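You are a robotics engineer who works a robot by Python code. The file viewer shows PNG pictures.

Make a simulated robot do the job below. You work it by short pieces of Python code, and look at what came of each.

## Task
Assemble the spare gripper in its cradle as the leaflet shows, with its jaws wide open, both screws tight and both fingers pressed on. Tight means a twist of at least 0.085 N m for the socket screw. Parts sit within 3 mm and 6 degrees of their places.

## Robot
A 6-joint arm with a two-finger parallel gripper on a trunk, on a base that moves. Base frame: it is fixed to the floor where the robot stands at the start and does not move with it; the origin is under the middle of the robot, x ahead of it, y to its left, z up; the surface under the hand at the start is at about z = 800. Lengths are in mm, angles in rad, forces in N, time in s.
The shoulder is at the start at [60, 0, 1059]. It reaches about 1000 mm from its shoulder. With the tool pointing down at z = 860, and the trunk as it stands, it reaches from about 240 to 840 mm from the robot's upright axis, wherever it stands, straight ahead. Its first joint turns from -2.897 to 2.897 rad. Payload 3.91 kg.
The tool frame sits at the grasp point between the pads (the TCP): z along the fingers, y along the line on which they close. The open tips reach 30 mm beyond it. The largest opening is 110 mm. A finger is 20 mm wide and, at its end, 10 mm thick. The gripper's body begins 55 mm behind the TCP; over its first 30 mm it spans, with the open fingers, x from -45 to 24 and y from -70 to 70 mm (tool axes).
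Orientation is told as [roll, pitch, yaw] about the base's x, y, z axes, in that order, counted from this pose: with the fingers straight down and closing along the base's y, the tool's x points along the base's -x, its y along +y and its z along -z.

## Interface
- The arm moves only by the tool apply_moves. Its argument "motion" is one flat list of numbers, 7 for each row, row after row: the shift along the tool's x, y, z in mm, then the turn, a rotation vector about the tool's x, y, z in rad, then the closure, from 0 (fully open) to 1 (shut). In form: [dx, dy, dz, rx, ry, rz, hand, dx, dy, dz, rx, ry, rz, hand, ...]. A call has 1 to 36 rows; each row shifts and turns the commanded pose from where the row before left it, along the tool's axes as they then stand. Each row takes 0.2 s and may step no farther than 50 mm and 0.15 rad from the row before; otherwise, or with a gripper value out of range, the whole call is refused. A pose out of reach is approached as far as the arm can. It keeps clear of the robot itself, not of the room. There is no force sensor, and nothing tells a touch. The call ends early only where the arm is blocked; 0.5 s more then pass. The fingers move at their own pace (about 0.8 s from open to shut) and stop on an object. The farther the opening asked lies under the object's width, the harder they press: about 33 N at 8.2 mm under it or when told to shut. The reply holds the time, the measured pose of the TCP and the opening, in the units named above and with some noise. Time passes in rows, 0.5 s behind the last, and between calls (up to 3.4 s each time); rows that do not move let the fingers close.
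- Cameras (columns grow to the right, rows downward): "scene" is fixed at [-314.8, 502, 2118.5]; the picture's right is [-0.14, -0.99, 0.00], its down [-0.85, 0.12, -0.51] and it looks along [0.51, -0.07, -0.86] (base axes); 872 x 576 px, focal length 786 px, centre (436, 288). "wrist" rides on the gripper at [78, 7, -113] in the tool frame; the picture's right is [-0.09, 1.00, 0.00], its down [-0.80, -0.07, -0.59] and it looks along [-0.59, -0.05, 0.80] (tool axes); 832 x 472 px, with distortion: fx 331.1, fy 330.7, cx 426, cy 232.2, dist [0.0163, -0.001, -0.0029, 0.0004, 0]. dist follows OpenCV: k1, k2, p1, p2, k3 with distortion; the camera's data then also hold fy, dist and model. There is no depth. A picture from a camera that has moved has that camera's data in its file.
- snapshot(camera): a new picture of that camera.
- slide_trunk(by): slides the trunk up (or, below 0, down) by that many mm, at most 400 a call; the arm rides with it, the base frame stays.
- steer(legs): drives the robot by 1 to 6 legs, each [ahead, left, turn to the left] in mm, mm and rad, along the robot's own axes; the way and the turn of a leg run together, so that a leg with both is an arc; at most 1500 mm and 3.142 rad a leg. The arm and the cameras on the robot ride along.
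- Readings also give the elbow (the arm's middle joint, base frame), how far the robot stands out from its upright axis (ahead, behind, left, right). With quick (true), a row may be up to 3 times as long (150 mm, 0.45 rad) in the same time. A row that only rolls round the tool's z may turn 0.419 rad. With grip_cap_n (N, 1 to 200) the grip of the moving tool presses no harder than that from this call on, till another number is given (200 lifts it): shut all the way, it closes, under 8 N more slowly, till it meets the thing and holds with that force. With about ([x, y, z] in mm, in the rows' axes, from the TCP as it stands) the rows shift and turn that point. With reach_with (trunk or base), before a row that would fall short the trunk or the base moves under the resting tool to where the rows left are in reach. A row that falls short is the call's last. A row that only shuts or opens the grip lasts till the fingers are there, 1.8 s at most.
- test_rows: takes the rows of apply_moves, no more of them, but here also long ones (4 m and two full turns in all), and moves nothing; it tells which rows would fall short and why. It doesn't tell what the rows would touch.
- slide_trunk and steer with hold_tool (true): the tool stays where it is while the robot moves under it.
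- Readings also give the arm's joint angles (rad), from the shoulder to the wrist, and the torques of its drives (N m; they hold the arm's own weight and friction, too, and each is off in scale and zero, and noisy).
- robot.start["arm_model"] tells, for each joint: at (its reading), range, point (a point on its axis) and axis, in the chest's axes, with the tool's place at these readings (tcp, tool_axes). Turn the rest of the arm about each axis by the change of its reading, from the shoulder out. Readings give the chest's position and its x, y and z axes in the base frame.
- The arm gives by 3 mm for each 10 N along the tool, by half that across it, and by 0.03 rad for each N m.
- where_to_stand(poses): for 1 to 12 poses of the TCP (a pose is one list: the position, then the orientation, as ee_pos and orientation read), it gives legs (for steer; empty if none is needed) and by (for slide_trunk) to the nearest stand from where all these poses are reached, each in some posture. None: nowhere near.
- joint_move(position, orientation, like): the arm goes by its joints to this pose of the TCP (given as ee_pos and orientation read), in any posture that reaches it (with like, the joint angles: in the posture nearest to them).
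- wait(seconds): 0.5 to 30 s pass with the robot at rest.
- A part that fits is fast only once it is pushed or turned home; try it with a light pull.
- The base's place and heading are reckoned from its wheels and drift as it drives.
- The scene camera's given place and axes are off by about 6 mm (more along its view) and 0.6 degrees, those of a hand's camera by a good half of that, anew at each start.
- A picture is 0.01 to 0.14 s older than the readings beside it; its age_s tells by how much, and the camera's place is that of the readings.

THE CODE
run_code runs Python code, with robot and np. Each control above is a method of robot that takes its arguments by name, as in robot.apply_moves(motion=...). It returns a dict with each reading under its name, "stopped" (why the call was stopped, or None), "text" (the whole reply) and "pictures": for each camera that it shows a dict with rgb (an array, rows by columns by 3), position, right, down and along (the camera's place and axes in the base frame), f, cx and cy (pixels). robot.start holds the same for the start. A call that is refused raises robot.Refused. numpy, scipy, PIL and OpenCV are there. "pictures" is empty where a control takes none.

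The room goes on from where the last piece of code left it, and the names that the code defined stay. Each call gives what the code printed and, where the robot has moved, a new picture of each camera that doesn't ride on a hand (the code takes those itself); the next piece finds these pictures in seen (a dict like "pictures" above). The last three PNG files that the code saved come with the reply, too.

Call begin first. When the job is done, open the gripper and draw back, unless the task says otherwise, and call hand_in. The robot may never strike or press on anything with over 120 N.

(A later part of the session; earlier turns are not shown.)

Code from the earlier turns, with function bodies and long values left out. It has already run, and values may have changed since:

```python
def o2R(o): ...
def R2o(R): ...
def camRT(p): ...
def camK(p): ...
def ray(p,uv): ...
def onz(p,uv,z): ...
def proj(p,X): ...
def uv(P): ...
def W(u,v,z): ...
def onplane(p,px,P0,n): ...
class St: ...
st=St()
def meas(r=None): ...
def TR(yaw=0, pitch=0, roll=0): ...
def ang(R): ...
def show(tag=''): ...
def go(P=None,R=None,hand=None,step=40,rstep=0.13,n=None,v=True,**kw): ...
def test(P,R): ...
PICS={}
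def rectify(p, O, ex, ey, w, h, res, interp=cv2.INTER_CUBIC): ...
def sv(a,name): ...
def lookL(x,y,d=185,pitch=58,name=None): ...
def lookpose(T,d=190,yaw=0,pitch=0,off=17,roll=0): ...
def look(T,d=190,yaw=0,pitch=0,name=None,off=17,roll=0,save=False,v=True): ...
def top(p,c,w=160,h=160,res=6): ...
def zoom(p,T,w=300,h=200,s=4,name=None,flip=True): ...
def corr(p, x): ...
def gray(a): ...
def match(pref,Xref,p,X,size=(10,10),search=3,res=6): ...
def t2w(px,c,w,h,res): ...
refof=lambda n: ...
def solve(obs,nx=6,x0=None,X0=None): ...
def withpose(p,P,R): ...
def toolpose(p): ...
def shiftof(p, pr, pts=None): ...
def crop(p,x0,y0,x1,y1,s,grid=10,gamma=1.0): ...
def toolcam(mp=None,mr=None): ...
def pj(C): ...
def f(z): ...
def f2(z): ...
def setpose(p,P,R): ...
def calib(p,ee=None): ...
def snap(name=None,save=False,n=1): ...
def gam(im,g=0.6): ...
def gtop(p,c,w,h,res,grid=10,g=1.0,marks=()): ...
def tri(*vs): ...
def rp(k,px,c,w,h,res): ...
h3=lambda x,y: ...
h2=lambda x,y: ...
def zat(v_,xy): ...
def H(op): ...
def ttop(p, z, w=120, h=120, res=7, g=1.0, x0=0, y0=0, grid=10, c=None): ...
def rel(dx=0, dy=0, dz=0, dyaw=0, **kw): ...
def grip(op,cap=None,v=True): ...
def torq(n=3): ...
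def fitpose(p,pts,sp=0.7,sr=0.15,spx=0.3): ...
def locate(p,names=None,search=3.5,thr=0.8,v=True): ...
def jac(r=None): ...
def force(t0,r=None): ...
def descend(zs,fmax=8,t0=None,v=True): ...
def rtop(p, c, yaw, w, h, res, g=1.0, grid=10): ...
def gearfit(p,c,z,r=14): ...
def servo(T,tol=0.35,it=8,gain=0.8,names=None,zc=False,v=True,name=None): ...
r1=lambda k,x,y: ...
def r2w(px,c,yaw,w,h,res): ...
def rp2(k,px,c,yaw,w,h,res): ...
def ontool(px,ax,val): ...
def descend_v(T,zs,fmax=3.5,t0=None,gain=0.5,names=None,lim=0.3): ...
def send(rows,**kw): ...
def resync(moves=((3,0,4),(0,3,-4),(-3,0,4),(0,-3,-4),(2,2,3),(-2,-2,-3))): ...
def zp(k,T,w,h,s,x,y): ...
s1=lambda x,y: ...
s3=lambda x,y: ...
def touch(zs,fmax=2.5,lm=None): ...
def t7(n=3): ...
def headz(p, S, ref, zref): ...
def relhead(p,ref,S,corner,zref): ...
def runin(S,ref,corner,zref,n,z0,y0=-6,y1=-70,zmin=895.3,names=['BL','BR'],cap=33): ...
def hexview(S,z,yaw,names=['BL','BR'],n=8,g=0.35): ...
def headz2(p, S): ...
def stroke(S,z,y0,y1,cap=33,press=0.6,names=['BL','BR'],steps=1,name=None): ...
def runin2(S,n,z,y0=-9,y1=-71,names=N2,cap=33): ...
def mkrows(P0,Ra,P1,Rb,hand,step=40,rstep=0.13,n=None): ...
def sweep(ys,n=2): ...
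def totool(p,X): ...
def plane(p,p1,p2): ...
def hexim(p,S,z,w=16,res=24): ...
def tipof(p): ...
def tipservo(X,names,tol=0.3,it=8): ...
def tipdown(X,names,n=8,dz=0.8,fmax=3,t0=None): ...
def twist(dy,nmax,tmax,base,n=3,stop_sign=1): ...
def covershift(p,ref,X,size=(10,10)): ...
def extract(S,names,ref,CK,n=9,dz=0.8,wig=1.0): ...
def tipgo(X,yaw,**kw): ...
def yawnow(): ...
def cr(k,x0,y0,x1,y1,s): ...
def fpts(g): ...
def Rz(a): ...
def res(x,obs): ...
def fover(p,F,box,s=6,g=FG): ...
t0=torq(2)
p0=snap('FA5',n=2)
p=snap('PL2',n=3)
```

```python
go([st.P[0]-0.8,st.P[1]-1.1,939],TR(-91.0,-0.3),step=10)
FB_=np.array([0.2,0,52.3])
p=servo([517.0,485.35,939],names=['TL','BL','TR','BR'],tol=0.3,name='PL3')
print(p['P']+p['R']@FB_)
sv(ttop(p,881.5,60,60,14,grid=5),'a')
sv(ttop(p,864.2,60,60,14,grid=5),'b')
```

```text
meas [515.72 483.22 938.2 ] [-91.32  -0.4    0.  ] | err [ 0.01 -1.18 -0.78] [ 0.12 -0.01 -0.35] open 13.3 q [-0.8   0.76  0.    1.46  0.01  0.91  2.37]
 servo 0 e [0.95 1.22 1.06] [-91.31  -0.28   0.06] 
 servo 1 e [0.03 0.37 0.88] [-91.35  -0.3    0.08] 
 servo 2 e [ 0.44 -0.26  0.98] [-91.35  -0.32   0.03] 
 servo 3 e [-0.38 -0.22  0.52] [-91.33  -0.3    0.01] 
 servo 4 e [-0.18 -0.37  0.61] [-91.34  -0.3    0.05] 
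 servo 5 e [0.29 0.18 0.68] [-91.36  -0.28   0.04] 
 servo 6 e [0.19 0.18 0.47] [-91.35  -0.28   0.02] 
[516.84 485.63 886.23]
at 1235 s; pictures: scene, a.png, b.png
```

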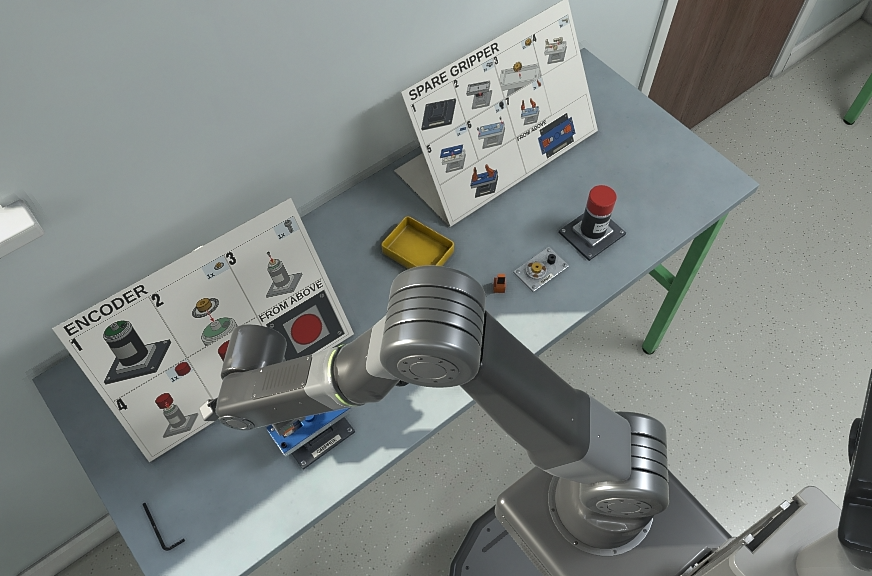

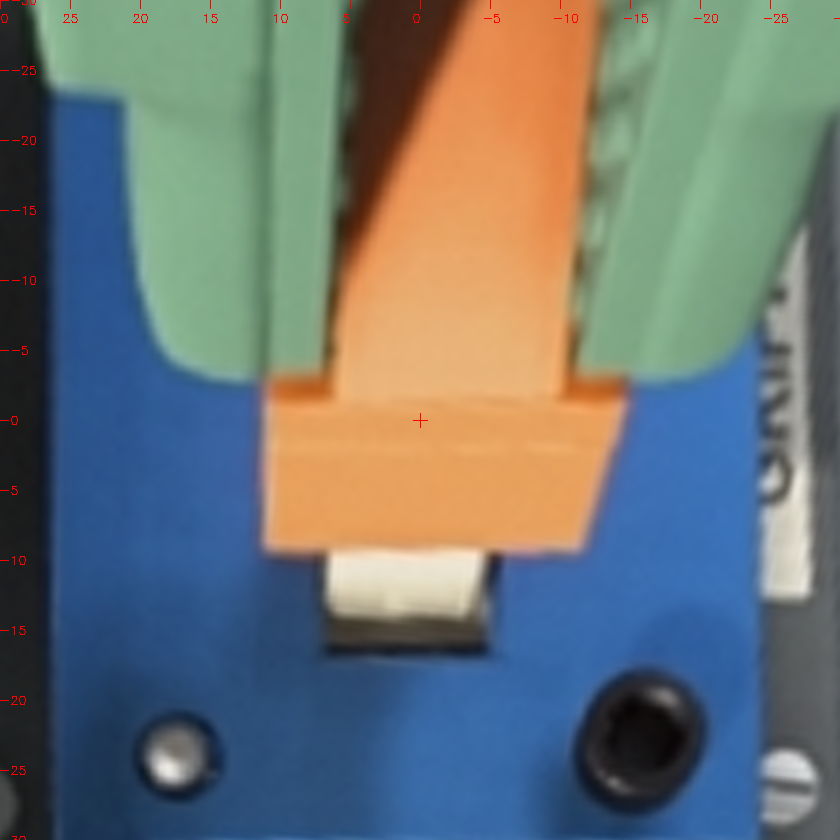

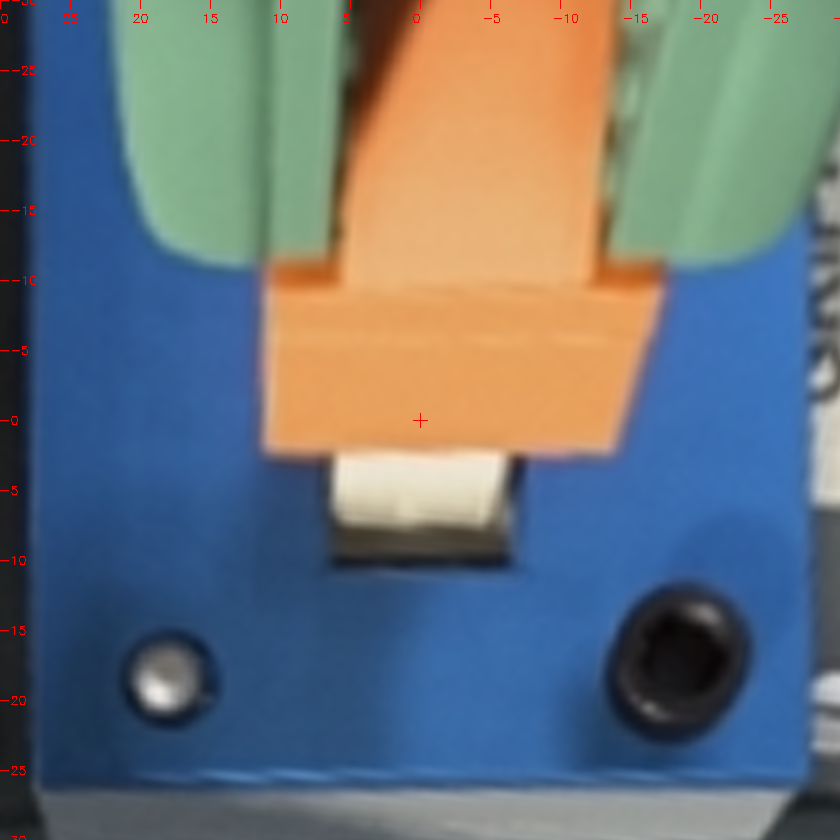

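```python
NL=['TL','BL','TR','BR']
t0=torq(2)
descend_v([517.05,485.35],[936.5,935,934,933,932,931,929.5,928,926],fmax=5,t0=t0,names=NL)
p=PICS['last']
sv(crop(p,330,80,510,270,5),'a')
```

```text
z cmd 936.5 true 936.2 e [-0.54 -0.14] F [0.01 0.08 0.84]
z cmd 935.0 true 935.0 e [0.04 0.48] F [ 0.59  0.49 -0.97]
z cmd 934.0 true 933.6 e [-0.39  0.22] F [-0.27 -0.46  0.4 ]
z cmd 933.0 true 932.5 e [ 0.02 -0.59] F [ 1.07  0.   -0.61]
z cmd 932.0 true 932.3 e [ 0.07 -0.56] F [-1.07 -0.2   2.41]
z cmd 931.0 true 931.6 e [-0.49  0.14] F [-1.56 -0.18  3.38]
z cmd 929.5 true 931.2 e [-0.41 -0.13] F [-0.45 -0.47  7.31]
contact
at 1239 s; pictures: scene, a.png
```

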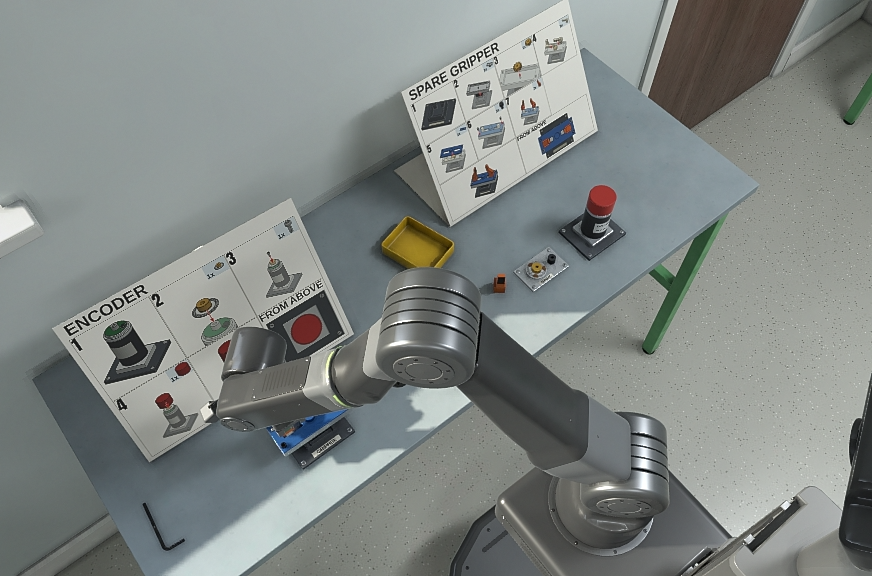

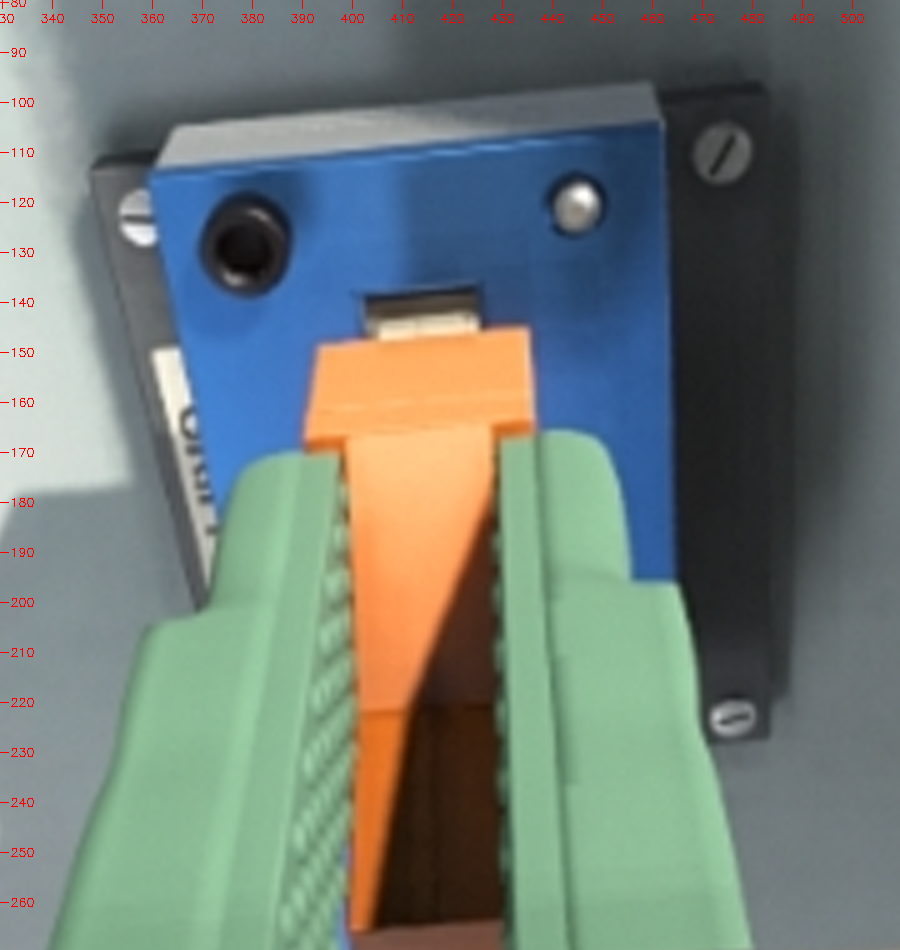

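```python
a=gtop(PICS['PL3'],[517,497,864.2],40,70,12,grid=5); b=gtop(PICS['last'],[517,497,864.2],40,70,12,grid=5)
sv(np.hstack([a,b]),'a')
def mv(q,p,X,sz=(9,9),search=4):
    Y,c=match(q,np.array(X,float),p,np.array(X,float),sz,search); return np.round(Y-X,2),round(float(c),2)
DW=np.array([535,504,864.2]); SC=np.array([499.3,504.3,869])
print(mv(PICS['PL3'],PICS['last'],DW),mv(PICS['PL3'],PICS['last'],SC,(12,12)))
```

```text
(array([-0.08,  0.17,  0.  ]), 0.98) (array([0.02, 0.22, 0.  ]), 0.99)
at 1239 s; pictures: a.png
```

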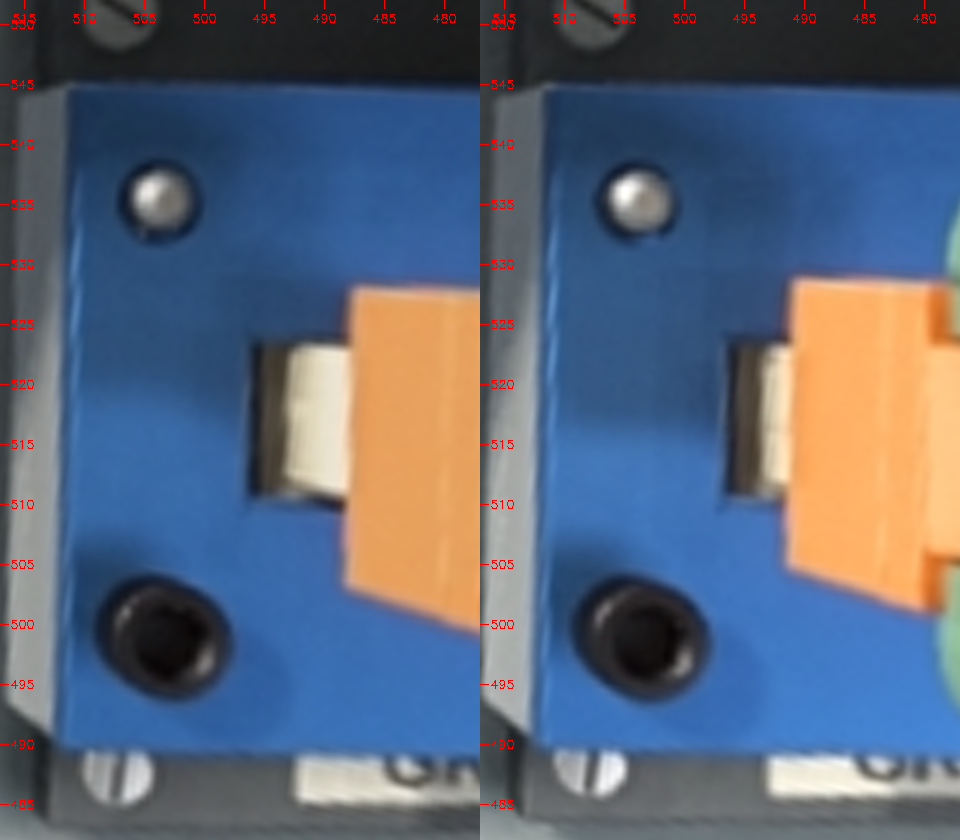

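```python
def stp(du=0,dv=0,dz=0,dyaw=0,names=NL,tag=''):
    go(st.P+[du,dv,dz],Rz(dyaw)@st.R,step=5,v=False); F=force(t0); p=snap('last'); locate(p,names,v=False)
    B=p['P']+p['R']@FB_
    print(tag,'cmd',st.P,'bottom',B,'F',F,'yaw %.2f'%ang(p['R'])[0],'tq7 %.3f'%(st.last['joint torques'][6]-t0[6]))
    return F,p
F,p=stp(dz=0.7)
for du,dv in [(-0.4,-0.5),(0,-0.5),(0,-0.5)]:
    F,p=stp(du,dv)
    if F[2]<1.5: break
print(mv(PICS['PL3'],PICS['last'],DW),mv(PICS['PL3'],PICS['last'],SC,(12,12)))
sv(gtop(p,[517,492,864.2],40,50,16,grid=5),'a')
```

```text
cmd [515.92 484.93 930.18] bottom [517.09 485.44 877.05] F [ 0.65  0.29 -0.24] yaw -91.31 tq7 0.020
 cmd [515.51 484.44 930.18] bottom [517.1  485.48 877.11] F [ 0.09 -0.12 -0.  ] yaw -91.29 tq7 0.000
(array([-0.12, -0.04,  0.  ]), 0.98) (array([-0.09, -0.07,  0.  ]), 0.99)
at 1240 s; pictures: scene, a.png
```

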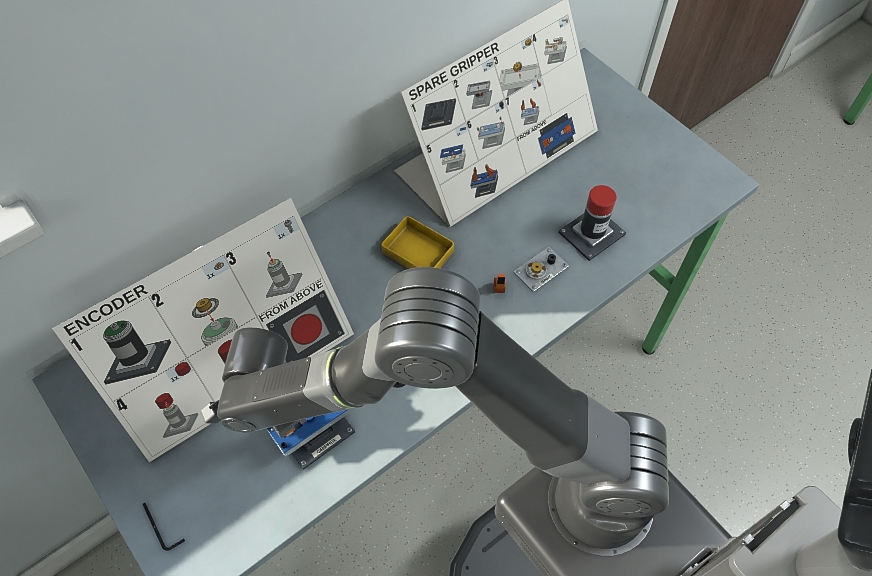

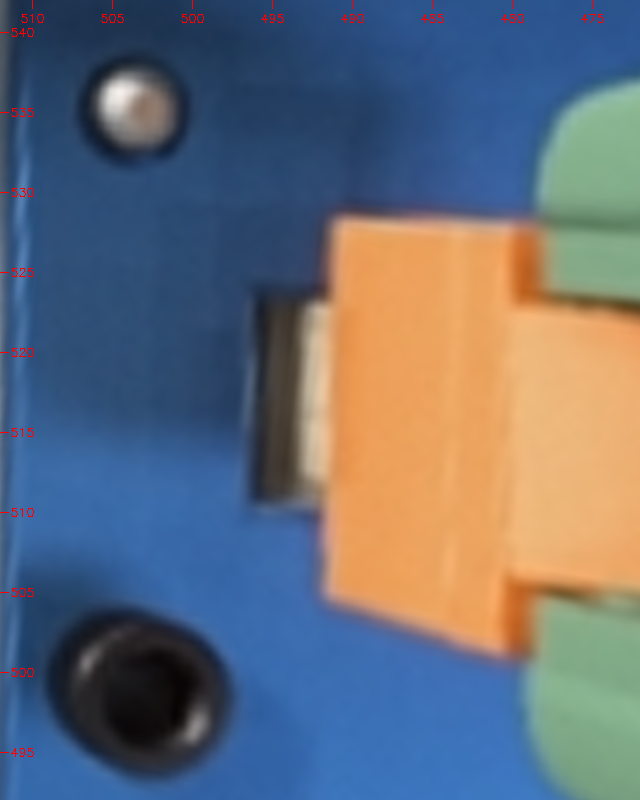

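```python
descend_v([517.05,485.0],[928.5,927,925.5,924,922.5,921,920,919,918,917],fmax=5,t0=t0,names=NL)
p=PICS['last']
print(mv(PICS['PL3'],PICS['last'],DW),mv(PICS['PL3'],PICS['last'],SC,(12,12)))
sv(gtop(p,[517,492,864.2],40,50,16,grid=5),'a')
```

```text
z cmd 928.5 true 927.4 e [0.37 0.68] F [0.06 0.37 0.38]
z cmd 927.0 true 926.1 e [0.27 0.68] F [-0.13  0.13 -0.05]
z cmd 925.5 true 925.3 e [-0.1   0.47] F [-0.27  0.18 -0.33]
z cmd 924.0 true 923.6 e [-0.59 -0.15] F [-0.61 -0.7   0.02]
z cmd 922.5 true 921.8 e [-0.27  0.25] F [0.24 0.28 0.03]
z cmd 921.0 true 920.0 e [ 0.29 -0.54] F [ 0.81  0.62 -0.6 ]
z cmd 920.0 true 919.1 e [ 0.17 -0.45] F [-0.13  0.18 -0.06]
z cmd 919.0 true 918.2 e [ 0.49 -1.12] F [0.45 0.03 0.27]
z cmd 918.0 true 917.0 e [0.22 0.16] F [ 0.43  0.64 -0.53]
z cmd 917.0 true 916.4 e [0.11 0.13] F [0.16 0.31 0.91]
(array([ 0.02, -0.08,  0.  ]), 0.99) (array([ 0.19, -0.04,  0.  ]), 0.99)
at 1245 s; pictures: scene, a.png
```

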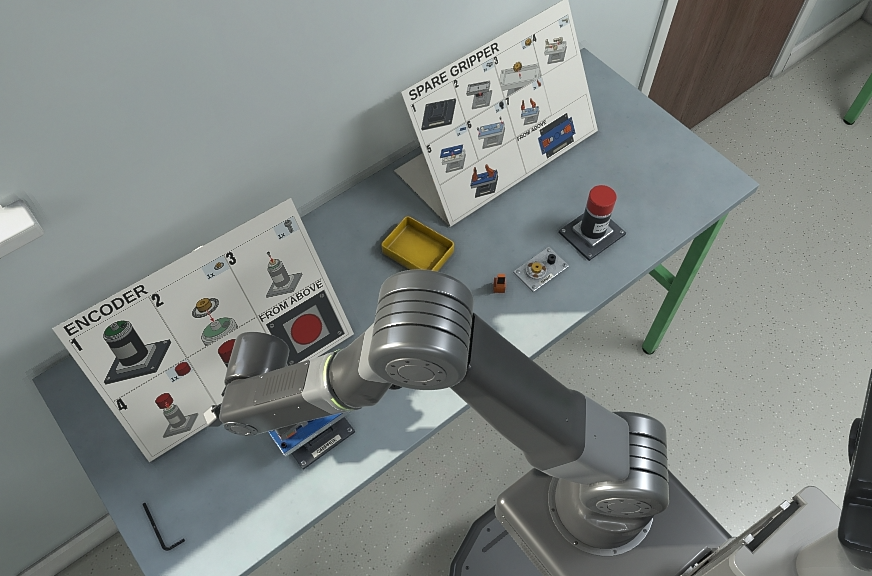

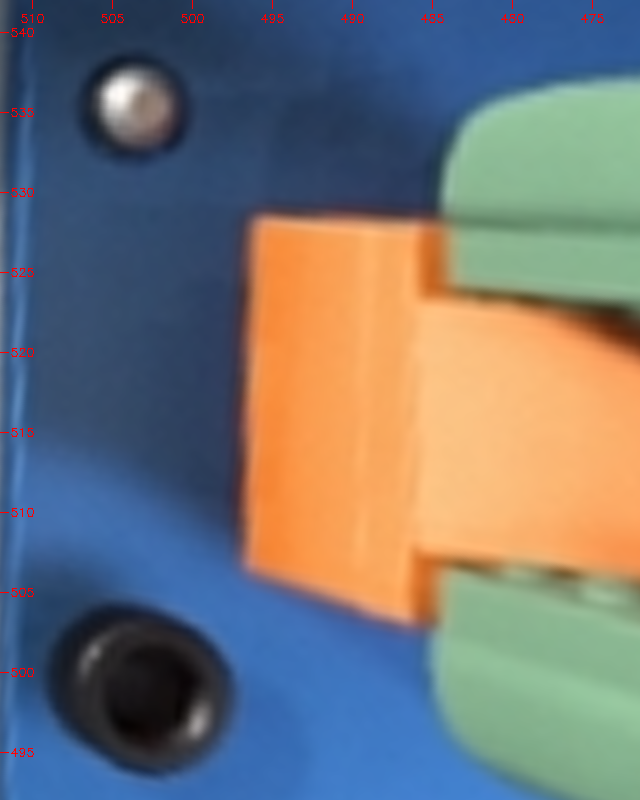

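```python
PICS['PL4']=PICS['last']
def press(n,fmax,ref,pts,names=NL,dz=-1.0):
    for i in range(n):
        go(st.P+[0,0,dz],step=5,v=False); F=force(t0); p=snap('last'); locate(p,names,v=False)
        print('cmd %.1f meas %.1f'%(st.P[2],meas()[0][2]),'P',p['P'],'F',F,'ang',ang(p['R']),[mv(PICS[ref],p,X,(10,10))[0][:2] for X in pts])
        if F[2]>fmax: break
    return p
p=press(8,20,'PL4',[DW,SC])
sv(np.hstack([crop(PICS['PL4'],340,95,500,200,4),crop(p,340,95,500,200,4)]),'a')
```

```text
cmd 916.0 meas 917.1 P [517.07 484.88 916.51] F [0.17 0.27 5.19] ang [-91.31  -0.18  -0.  ] [array([ 0.05, -0.03]), array([ 0.08, -0.04])]
cmd 915.0 meas 917.2 P [516.97 484.82 916.4 ] F [1.55 2.01 5.88] ang [-91.3   -0.17   0.05] [array([-0.03, -0.08]), array([ 0.04, -0.07])]
cmd 914.0 meas 917.1 P [517.07 484.91 916.27] F [-1.44  0.8   8.16] ang [-91.3   -0.1   -0.04] [array([-0.05,  0.  ]), array([0.06, 0.02])]
cmd 913.0 meas 917.1 P [517.05 484.88 916.04] F [-0.94 -1.05 12.28] ang [-91.33  -0.07  -0.01] [array([-0.08,  0.05]), array([0.04, 0.05])]
cmd 912.0 meas 917.1 P [516.9  484.94 916.02] F [ 1.03  0.52 12.98] ang [-91.3   -0.04   0.08] [array([-0.17,  0.1 ]), array([-0.02,  0.09])]
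cmd 911.0 meas 917.1 P [516.91 484.89 916.01] F [ 0.33  0.39 16.32] ang [-91.3   -0.07   0.12] [array([-0.07,  0.04]), array([0.05, 0.07])]
cmd 910.0 meas 917.1 P [516.92 484.91 915.96] F [ 1.    1.01 14.46] ang [-91.27  -0.05   0.11] [array([-0.1 ,  0.09]), array([0.06, 0.07])]
cmd 909.0 meas 917.1 P [516.93 485.18 915.86] F [-0.15 -0.32 16.91] ang [-91.25   0.08   0.09] [array([-0.14,  0.3 ]), array([0.05, 0.3 ])]
at 1248 s; pictures: scene, a.png
```

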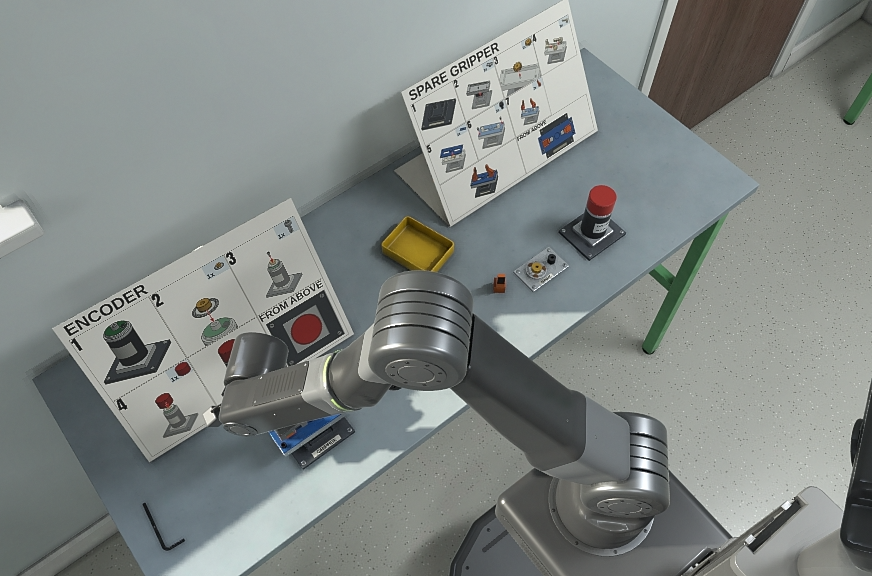

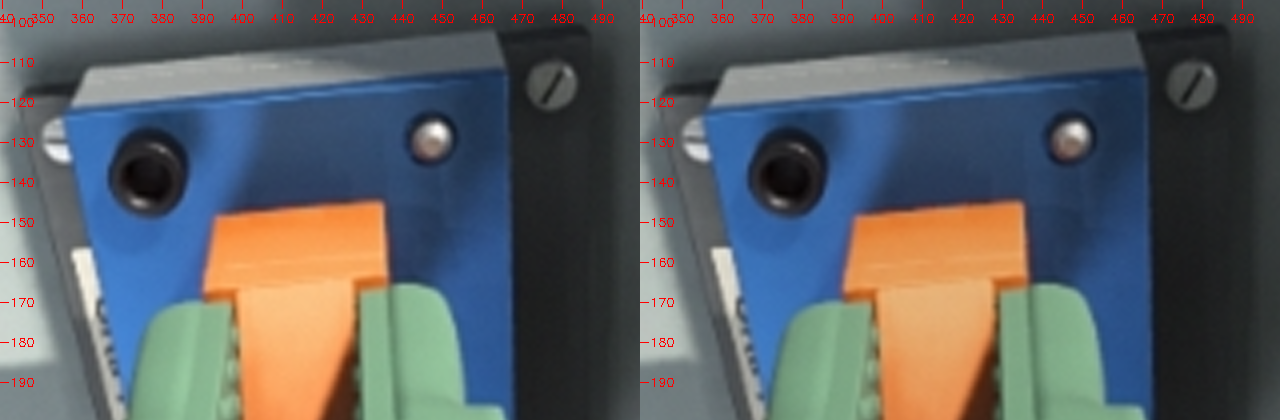

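```python
go([st.P[0],st.P[1],917],step=3,v=False)
p=press(1,50,'PL4',[DW,SC],dz=0); PICS['PL5']=p
p=press(4,50,'PL5',[DW,SC],dz=0.6); PICS['PL6']=p
sv(np.hstack([crop(PICS['PL5'],340,95,500,200,4),crop(p,340,95,500,200,4)]),'a')
```

```text
cmd 917.0 meas 917.3 P [517.23 485.27 916.84] F [0.65 0.05 1.68] ang [-91.32  -0.11   0.04] [array([ 0.02, -0.05]), array([-0.  , -0.05])]
cmd 917.6 meas 917.8 P [516.9  484.84 917.09] F [ 1.05  1.22 -0.92] ang [-91.29  -0.19   0.07] [array([ 0.03, -0.01]), array([-0.02, -0.05])]
cmd 918.2 meas 917.9 P [516.94 484.66 917.28] F [ 1.23  0.69 -0.44] ang [-91.29  -0.26   0.06] [array([0.06, 0.1 ]), array([0.01, 0.03])]
cmd 918.8 meas 917.9 P [517.04 484.66 917.46] F [ 0.16  0.48 -0.22] ang [-91.32  -0.28   0.04] [array([0.1 , 0.06]), array([0.  , 0.01])]
cmd 919.4 meas 919.4 P [517.12 484.65 917.95] F [ 0.68 -0.17 -3.22] ang [-91.32  -0.21  -0.01] [array([ 0.09, -0.13]), array([-0.05, -0.24])]
at 1250 s; pictures: scene, a.png
```

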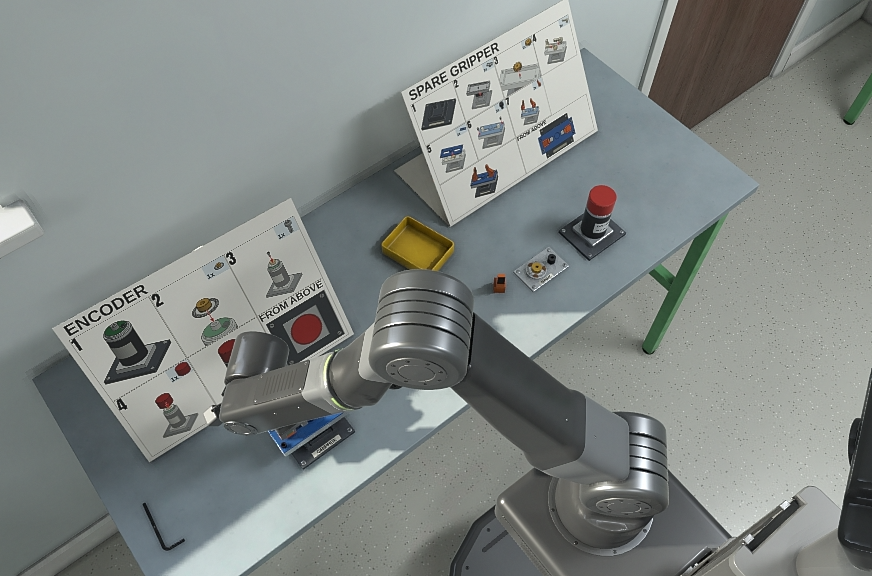

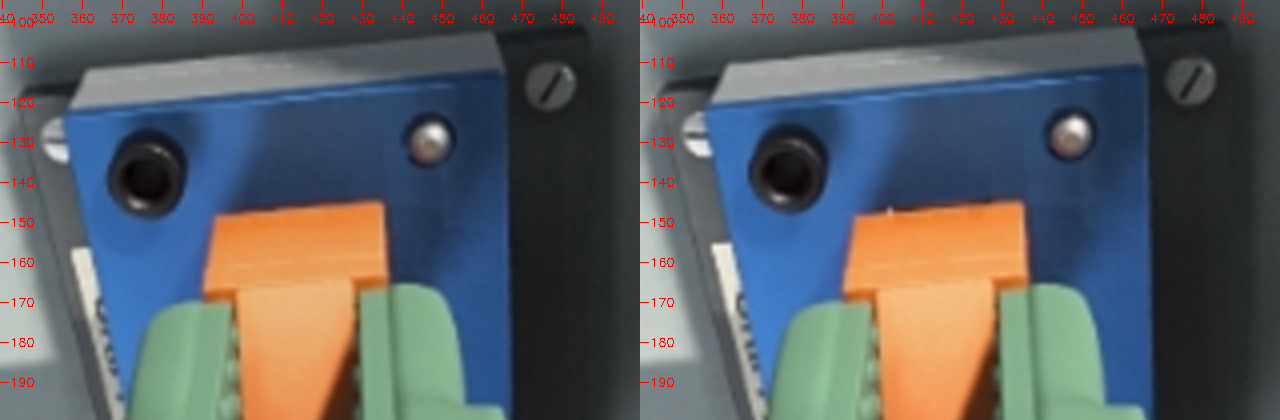

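```python
p=press(3,50,'PL5',[DW,SC],dz=0.6); PICS['PL7']=p
go([st.P[0],st.P[1],917.3],step=2,v=False)
p2=press(1,50,'PL5',[DW,SC],dz=0)
sv(np.hstack([crop(PICS['PL5'],340,95,500,200,4),crop(p,340,95,500,200,4)]),'a')
```

```text
cmd 920.0 meas 919.4 P [517.14 484.67 918.12] F [-0.07 -0.27 -2.13] ang [-91.31  -0.21   0.03] [array([ 0.15, -0.29]), array([-0.04, -0.34])]
cmd 920.6 meas 919.4 P [517.18 484.67 918.2 ] F [-0.04 -0.08 -4.86] ang [-91.31  -0.21   0.04] [array([ 0.17, -0.36]), array([-0.04, -0.41])]
cmd 921.2 meas 919.7 P [517.43 484.5  918.49] F [ 0.18 -0.4  -6.26] ang [-91.31  -0.26  -0.02] [array([ 0.38, -0.59]), array([ 0.1 , -0.74])]
cmd 917.3 meas 917.7 P [517.5  485.09 916.81] F [0.51 0.93 1.56] ang [-91.29  -0.2   -0.04] [array([ 0.14, -0.02]), array([ 0.15, -0.06])]
at 1252 s; pictures: scene, a.png
```

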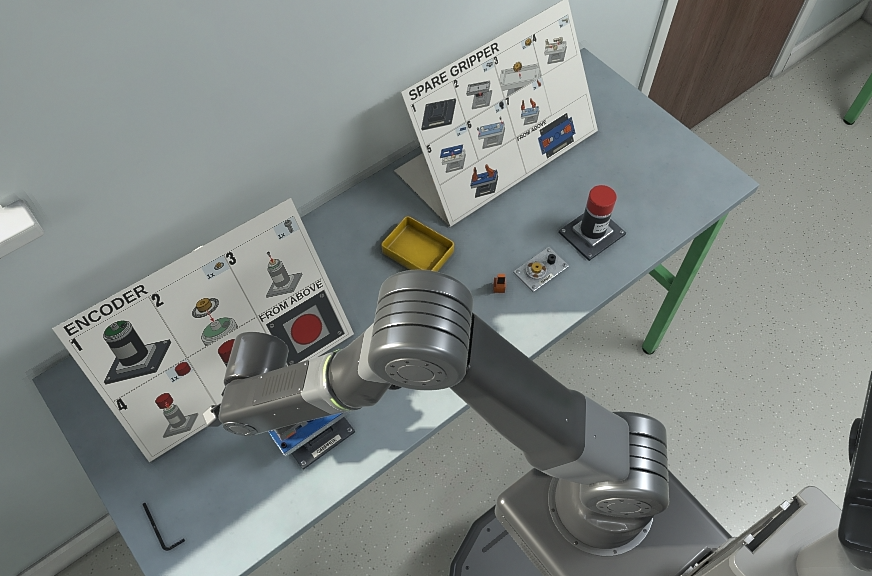

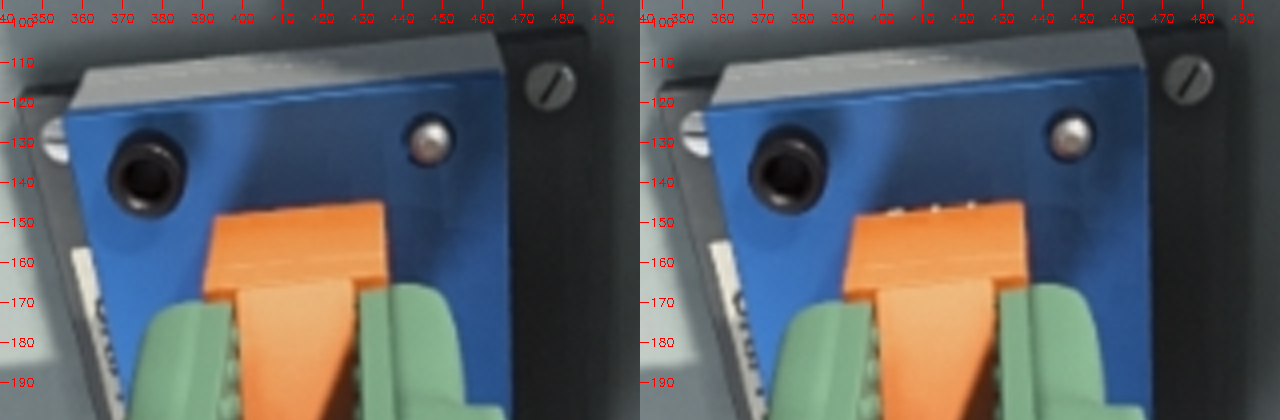

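```python
go([st.P[0]-0.2,st.P[1],917.7],step=2,v=False)
for i in range(7):
    F,p=stp(0.012,0.7)
    m=mv(PICS['PL5'],p,DW,(10,10))[0]; print('     housing',m)
    if F[1]<-5 or m[1]>0.9: break
sv(gtop(p,[517,492,864.2],40,50,16,grid=5),'a')
```

```text
cmd [515.62 484.9  917.68] bottom [517.42 485.44 864.55] F [ 0.59  0.56 -1.51] yaw -91.29 tq7 -0.030
     housing [ 0.11 -0.03  0.  ]
 cmd [515.63 485.6  917.68] bottom [517.03 486.23 864.77] F [ 1.39 -0.1  -1.22] yaw -91.26 tq7 0.060
     housing [0.03 0.17 0.  ]
 cmd [515.64 486.3  917.69] bottom [517.03 486.3  864.78] F [ 1.46  0.23 -0.94] yaw -91.25 tq7 0.020
     housing [0.06 0.2  0.  ]
 cmd [515.66 487.   917.69] bottom [517.12 487.92 865.11] F [ 0.74 -0.14 -0.25] yaw -91.29 tq7 0.040
     housing [0.1  0.15 0.  ]
 cmd [515.67 487.7  917.69] bottom [517.14 488.15 865.08] F [0.1 0.2 1.7] yaw -91.29 tq7 0.010
     housing [0.07 0.26 0.  ]
 cmd [515.68 488.4  917.7 ] bottom [516.98 488.53 865.19] F [ 1.97  0.08 -0.87] yaw -91.24 tq7 0.080
     housing [0.02 0.1  0.  ]
 cmd [515.69 489.1  917.7 ] bottom [517.08 488.97 864.98] F [ 0.83 -2.48  0.02] yaw -91.27 tq7 0.080
     housing [0.15 0.23 0.  ]
at 1256 s; pictures: scene, a.png
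```

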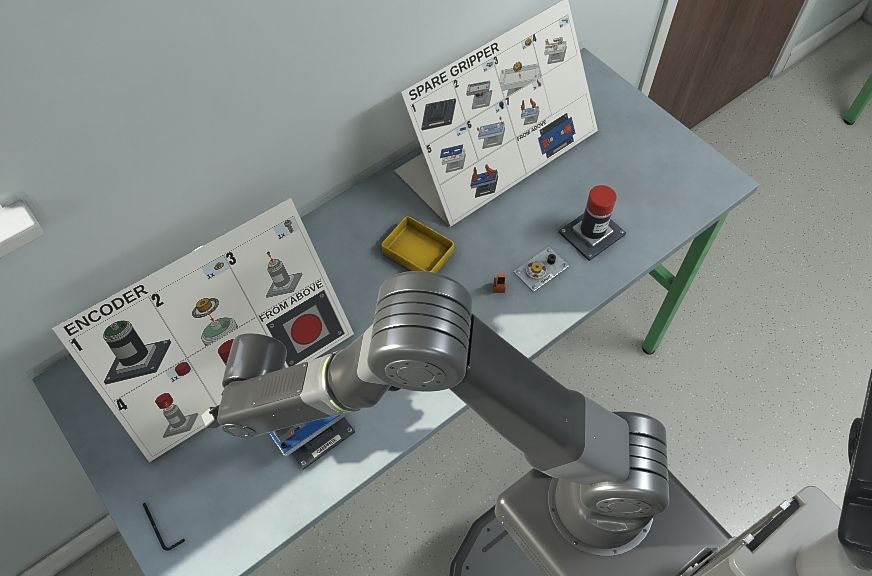

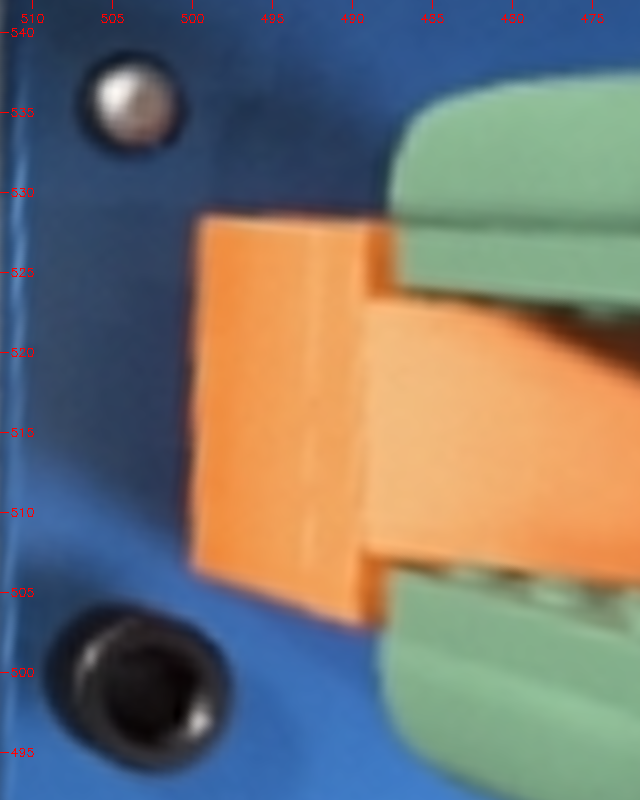

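```python
F,p=stp(0.0,0.6); print(mv(PICS['PL5'],p,DW,(10,10)))
F,p=stp(0.0,-0.7); print(mv(PICS['PL5'],p,DW,(10,10)))
grip(18,cap=10); grip(30,cap=200)
go(st.P+[0,0,15],step=8)
go(st.P+[0,0,65],step=20)
p=snap('PL8',n=2); locate(p,NL); sv(crop(p,320,50,520,270,4),'a')
```

```text
cmd [515.7 489.7 917.7] bottom [517.1  489.03 864.87] F [-0.76 -2.3   1.46] yaw -91.23 tq7 0.080
(array([0.05, 0.24, 0.  ]), 0.99)
 cmd [515.69 489.   917.7 ] bottom [517.15 489.04 864.89] F [-0.53 -2.28  1.31] yaw -91.23 tq7 0.100
(array([0.07, 0.24, 0.  ]), 0.99)
grip meas [516.6  488.72 918.6 ] [-91.15   0.06   0.06] | err [ 0.91 -0.28  0.9 ] [-0.34 -0.06 -0.18] open 19.2 q [-0.81  0.81  0.    1.46  0.    0.88  2.38]
grip meas [516.   489.07 918.5 ] [-91.15   0.06   0.06] | err [0.31 0.07 0.8 ] [-0.34 -0.06 -0.18] open 29.8 q [-0.81  0.81  0.    1.45  0.    0.88  2.38]
 meas [516.79 489.65 932.7 ] [-91.15   0.06   0.06] | err [ 1.1   0.62 -0.  ] [-0.34 -0.06 -0.18] open 29.8 q [-0.81  0.78  0.    1.44  0.    0.91  2.38]
 meas [514.38 488.28 998.  ] [-91.15   0.06   0.06] | err [-1.32 -0.74  0.3 ] [-0.34 -0.06 -0.18] open 29.8 q [-0.81  0.68  0.    1.4   0.    1.06  2.38]
locate [('TL', 0.89), ('BL', 0.92), ('BR', 0.93)] shift [ 0.3  -0.19  0.23] res [ 0.1  0.1  0.  -0.2 -0.1  0.1] -> P [515.64 488.62 998.43] [-91.15  -0.03   0.06] P-cmd [-0.07 -0.4   0.73]
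at 1262 s; pictures: scene, a.png
```

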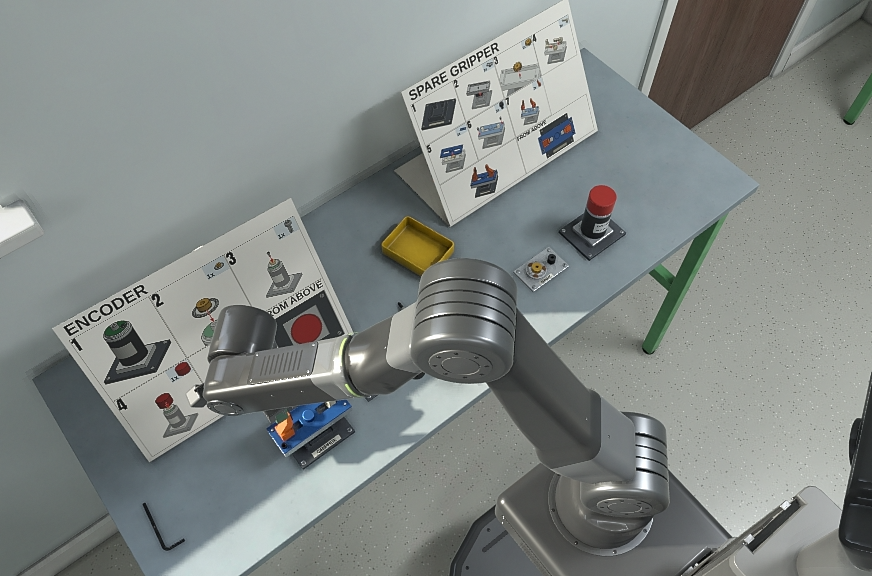

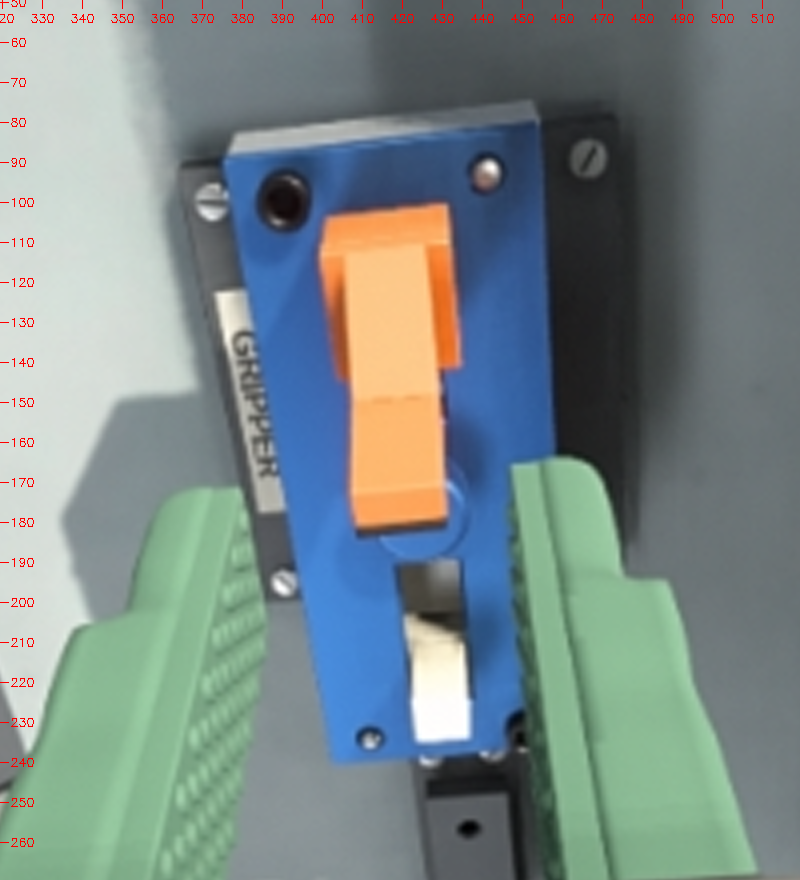

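```python
grip(100)
go([530,420,1000],TR(0),step=30,rstep=0.12)
go([550,396,980],step=20)
p=snap('PR0',n=2); locate(p); sv(gtop(p,[516,442.5,881.5],160,70,8),'a')
grip(44)
go([515.5,396.4,980],TR(89),step=20,rstep=0.12)
go([515.5,396.4,930],step=15)
p=snap('PR1',n=3); locate(p); sv(gtop(p,[516,396,881.5],60,60,12,grid=5),'b'); sv(p['rgb'],'c')
```

```text
grip meas [514.52 488.31 997.6 ] [-91.15   0.06   0.06] | err [-1.19 -0.7  -0.1 ] [-0.34 -0.06 -0.18] open 100.0 q [-0.81  0.68  0.    1.41  0.    1.06  2.38]
 meas [ 529.07  419.16 1000.2 ] [-0.39 -0.34 -0.23] | err [-0.91 -0.79  0.19] [-0.21  0.35 -0.4 ] open 100.0 q [-0.69  0.63  0.    1.49  0.    1.03  0.67]
 meas [548.62 396.26 980.5 ] [ 0.12 -0.    0.11] | err [-1.37  0.21  0.48] [0.13 0.01 0.11] open 100.0 q [-0.63  0.67  0.    1.49  0.    0.98  0.61]
locate [('hs1', 0.97), ('hs2', 0.96), ('hr1', 0.85), ('hr2', 0.9)] shift [0.41 0.55 0.72] res [ 0.2 -0.1  0.3  0.1 -0.1  0.  -0.4  0.1] -> P [549.6  396.97 980.94] [0.06 0.04 0.01] P-cmd [-0.39  0.92  0.92]
grip meas [550.85 396.93 981.4 ] [ 0.12 -0.11  0.  ] | err [0.86 0.88 1.38] [0.02 0.12 0.11] open 43.8 q [-0.63  0.67  0.    1.49  0.    0.99  0.61]
 meas [516.63 396.33 980.  ] [89.22 -0.   -0.06] | err [ 1.13 -0.06 -0.02] [ 0.02 -0.05  0.23] open 43.8 q [-0.67  0.62  0.    1.58 -0.    0.94 -0.91]
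 meas [515.69 395.71 930.5 ] [88.99 -0.11  0.11] | err [ 0.19 -0.65  0.48] [-0.09  0.12 -0.  ] open 43.8 q [-0.67  0.7   0.    1.62 -0.    0.82 -0.9 ]
locate [('BR', 0.95), ('hs2', 0.89)] shift [ 0.26  0.45 -0.48] res [-0.  -0.2  0.   0.2] -> P [515.71 396.73 929.6 ] [89.06 -0.02  0.01] P-cmd [ 0.21  0.36 -0.42]
at 1272 s; pictures: scene, a.png, b.png, c.png
```

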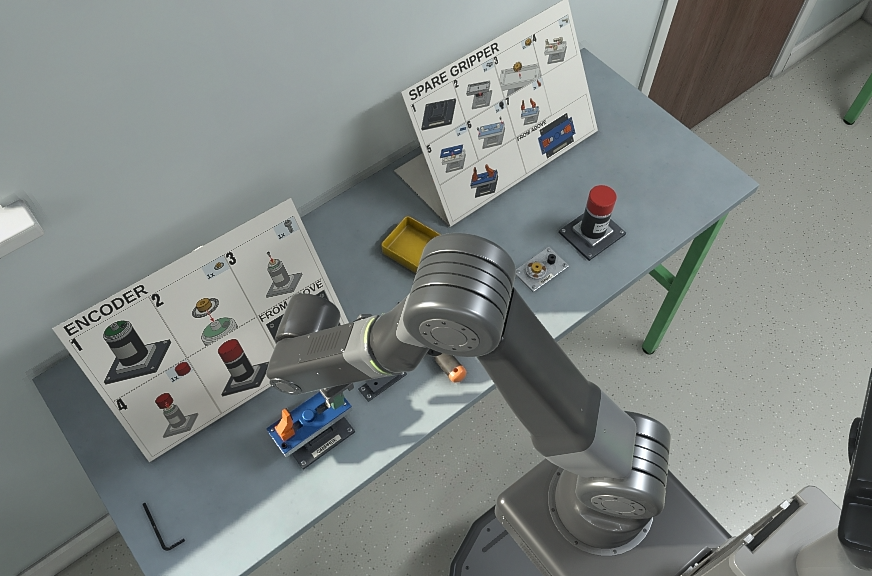

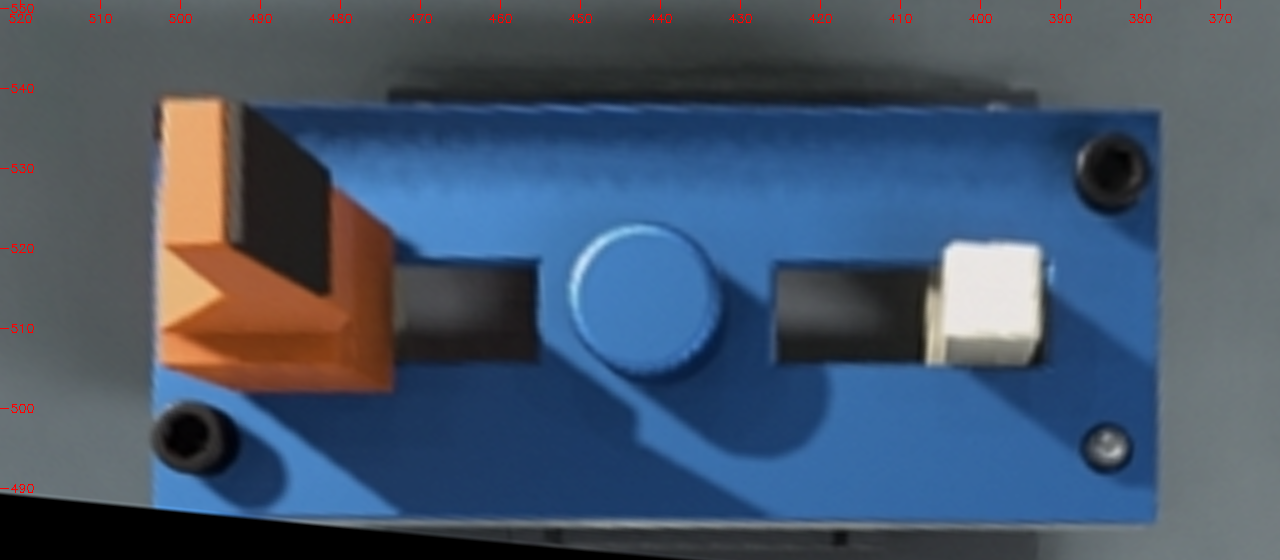

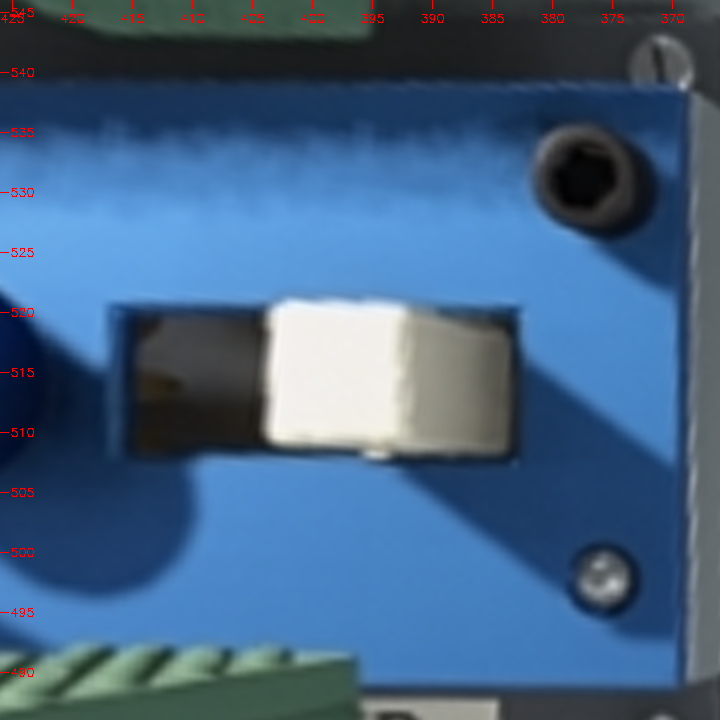

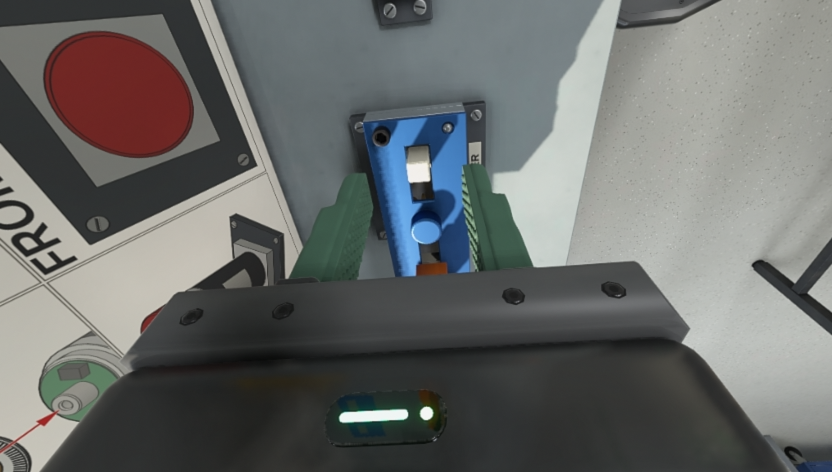

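```python
go([515.5,390,1000],step=25)
grip(70)
go([520,100,1000],TR(120),step=35,rstep=0.12)
go([520,0,990],TR(150),step=35,rstep=0.12)
p=look([527,-10,825],230,150,0,'FB1'); sv(p['rgb'],'a')
go(st.P+[0,0,30],TR(90),step=25,rstep=0.12)
p=look([527,-10,825],230,70,0,'FB2'); sv(p['rgb'],'b')
```

```text
meas [ 515.86  389.02 1001.4 ] [88.99 -0.11 -0.  ] | err [ 0.38 -0.96  1.38] [-0.1   0.01 -0.  ] open 43.8 q [-0.66  0.58  0.    1.58 -0.    0.99 -0.91]
grip meas [ 516.05  389.15 1001.7 ] [88.99 -0.11  0.11] | err [ 0.56 -0.84  1.68] [-0.09  0.12 -0.  ] open 70.4 q [-0.66  0.58  0.    1.57 -0.    0.99 -0.91]
 meas [519.68 102.15 999.8 ] [119.7   -0.17   0.23] | err [-0.33  2.15 -0.22] [-0.24  0.12 -0.29] open 70.4 q [-0.03  0.49  0.    1.72 -0.01  0.93 -2.07]
 meas [520.25  -0.27 991.8 ] [149.96   0.06  -0.06] | err [ 0.25 -0.27  1.75] [ 0.1   0.03 -0.05] open 70.4 q [ 0.2   0.55  0.    1.66  0.    0.93 -2.84]
 meas [522.24   5.74 932.5 ] [149.72   0.06   0.17] | err [-0.63  0.6   0.85] [-0.1   0.14 -0.29] open 70.4 q [ 0.2   0.66  0.    1.7  -0.    0.78 -2.83]
 meas [522.55   5.1  962.4 ] [89.73  0.    0.11] | err [-0.31 -0.05  0.75] [ 0.02  0.12 -0.29] open 70.4 q [ 0.19  0.6   0.    1.68 -0.    0.86 -1.77]
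 meas [542.67  -2.88 932.3 ] [69.85 -0.23 -0.06] | err [1.49 0.49 0.65] [-0.22  0.03 -0.18] open 70.4 q [ 0.2   0.69  0.    1.64 -0.01  0.81 -1.44]
at 1283 s; pictures: scene, a.png, b.png
```

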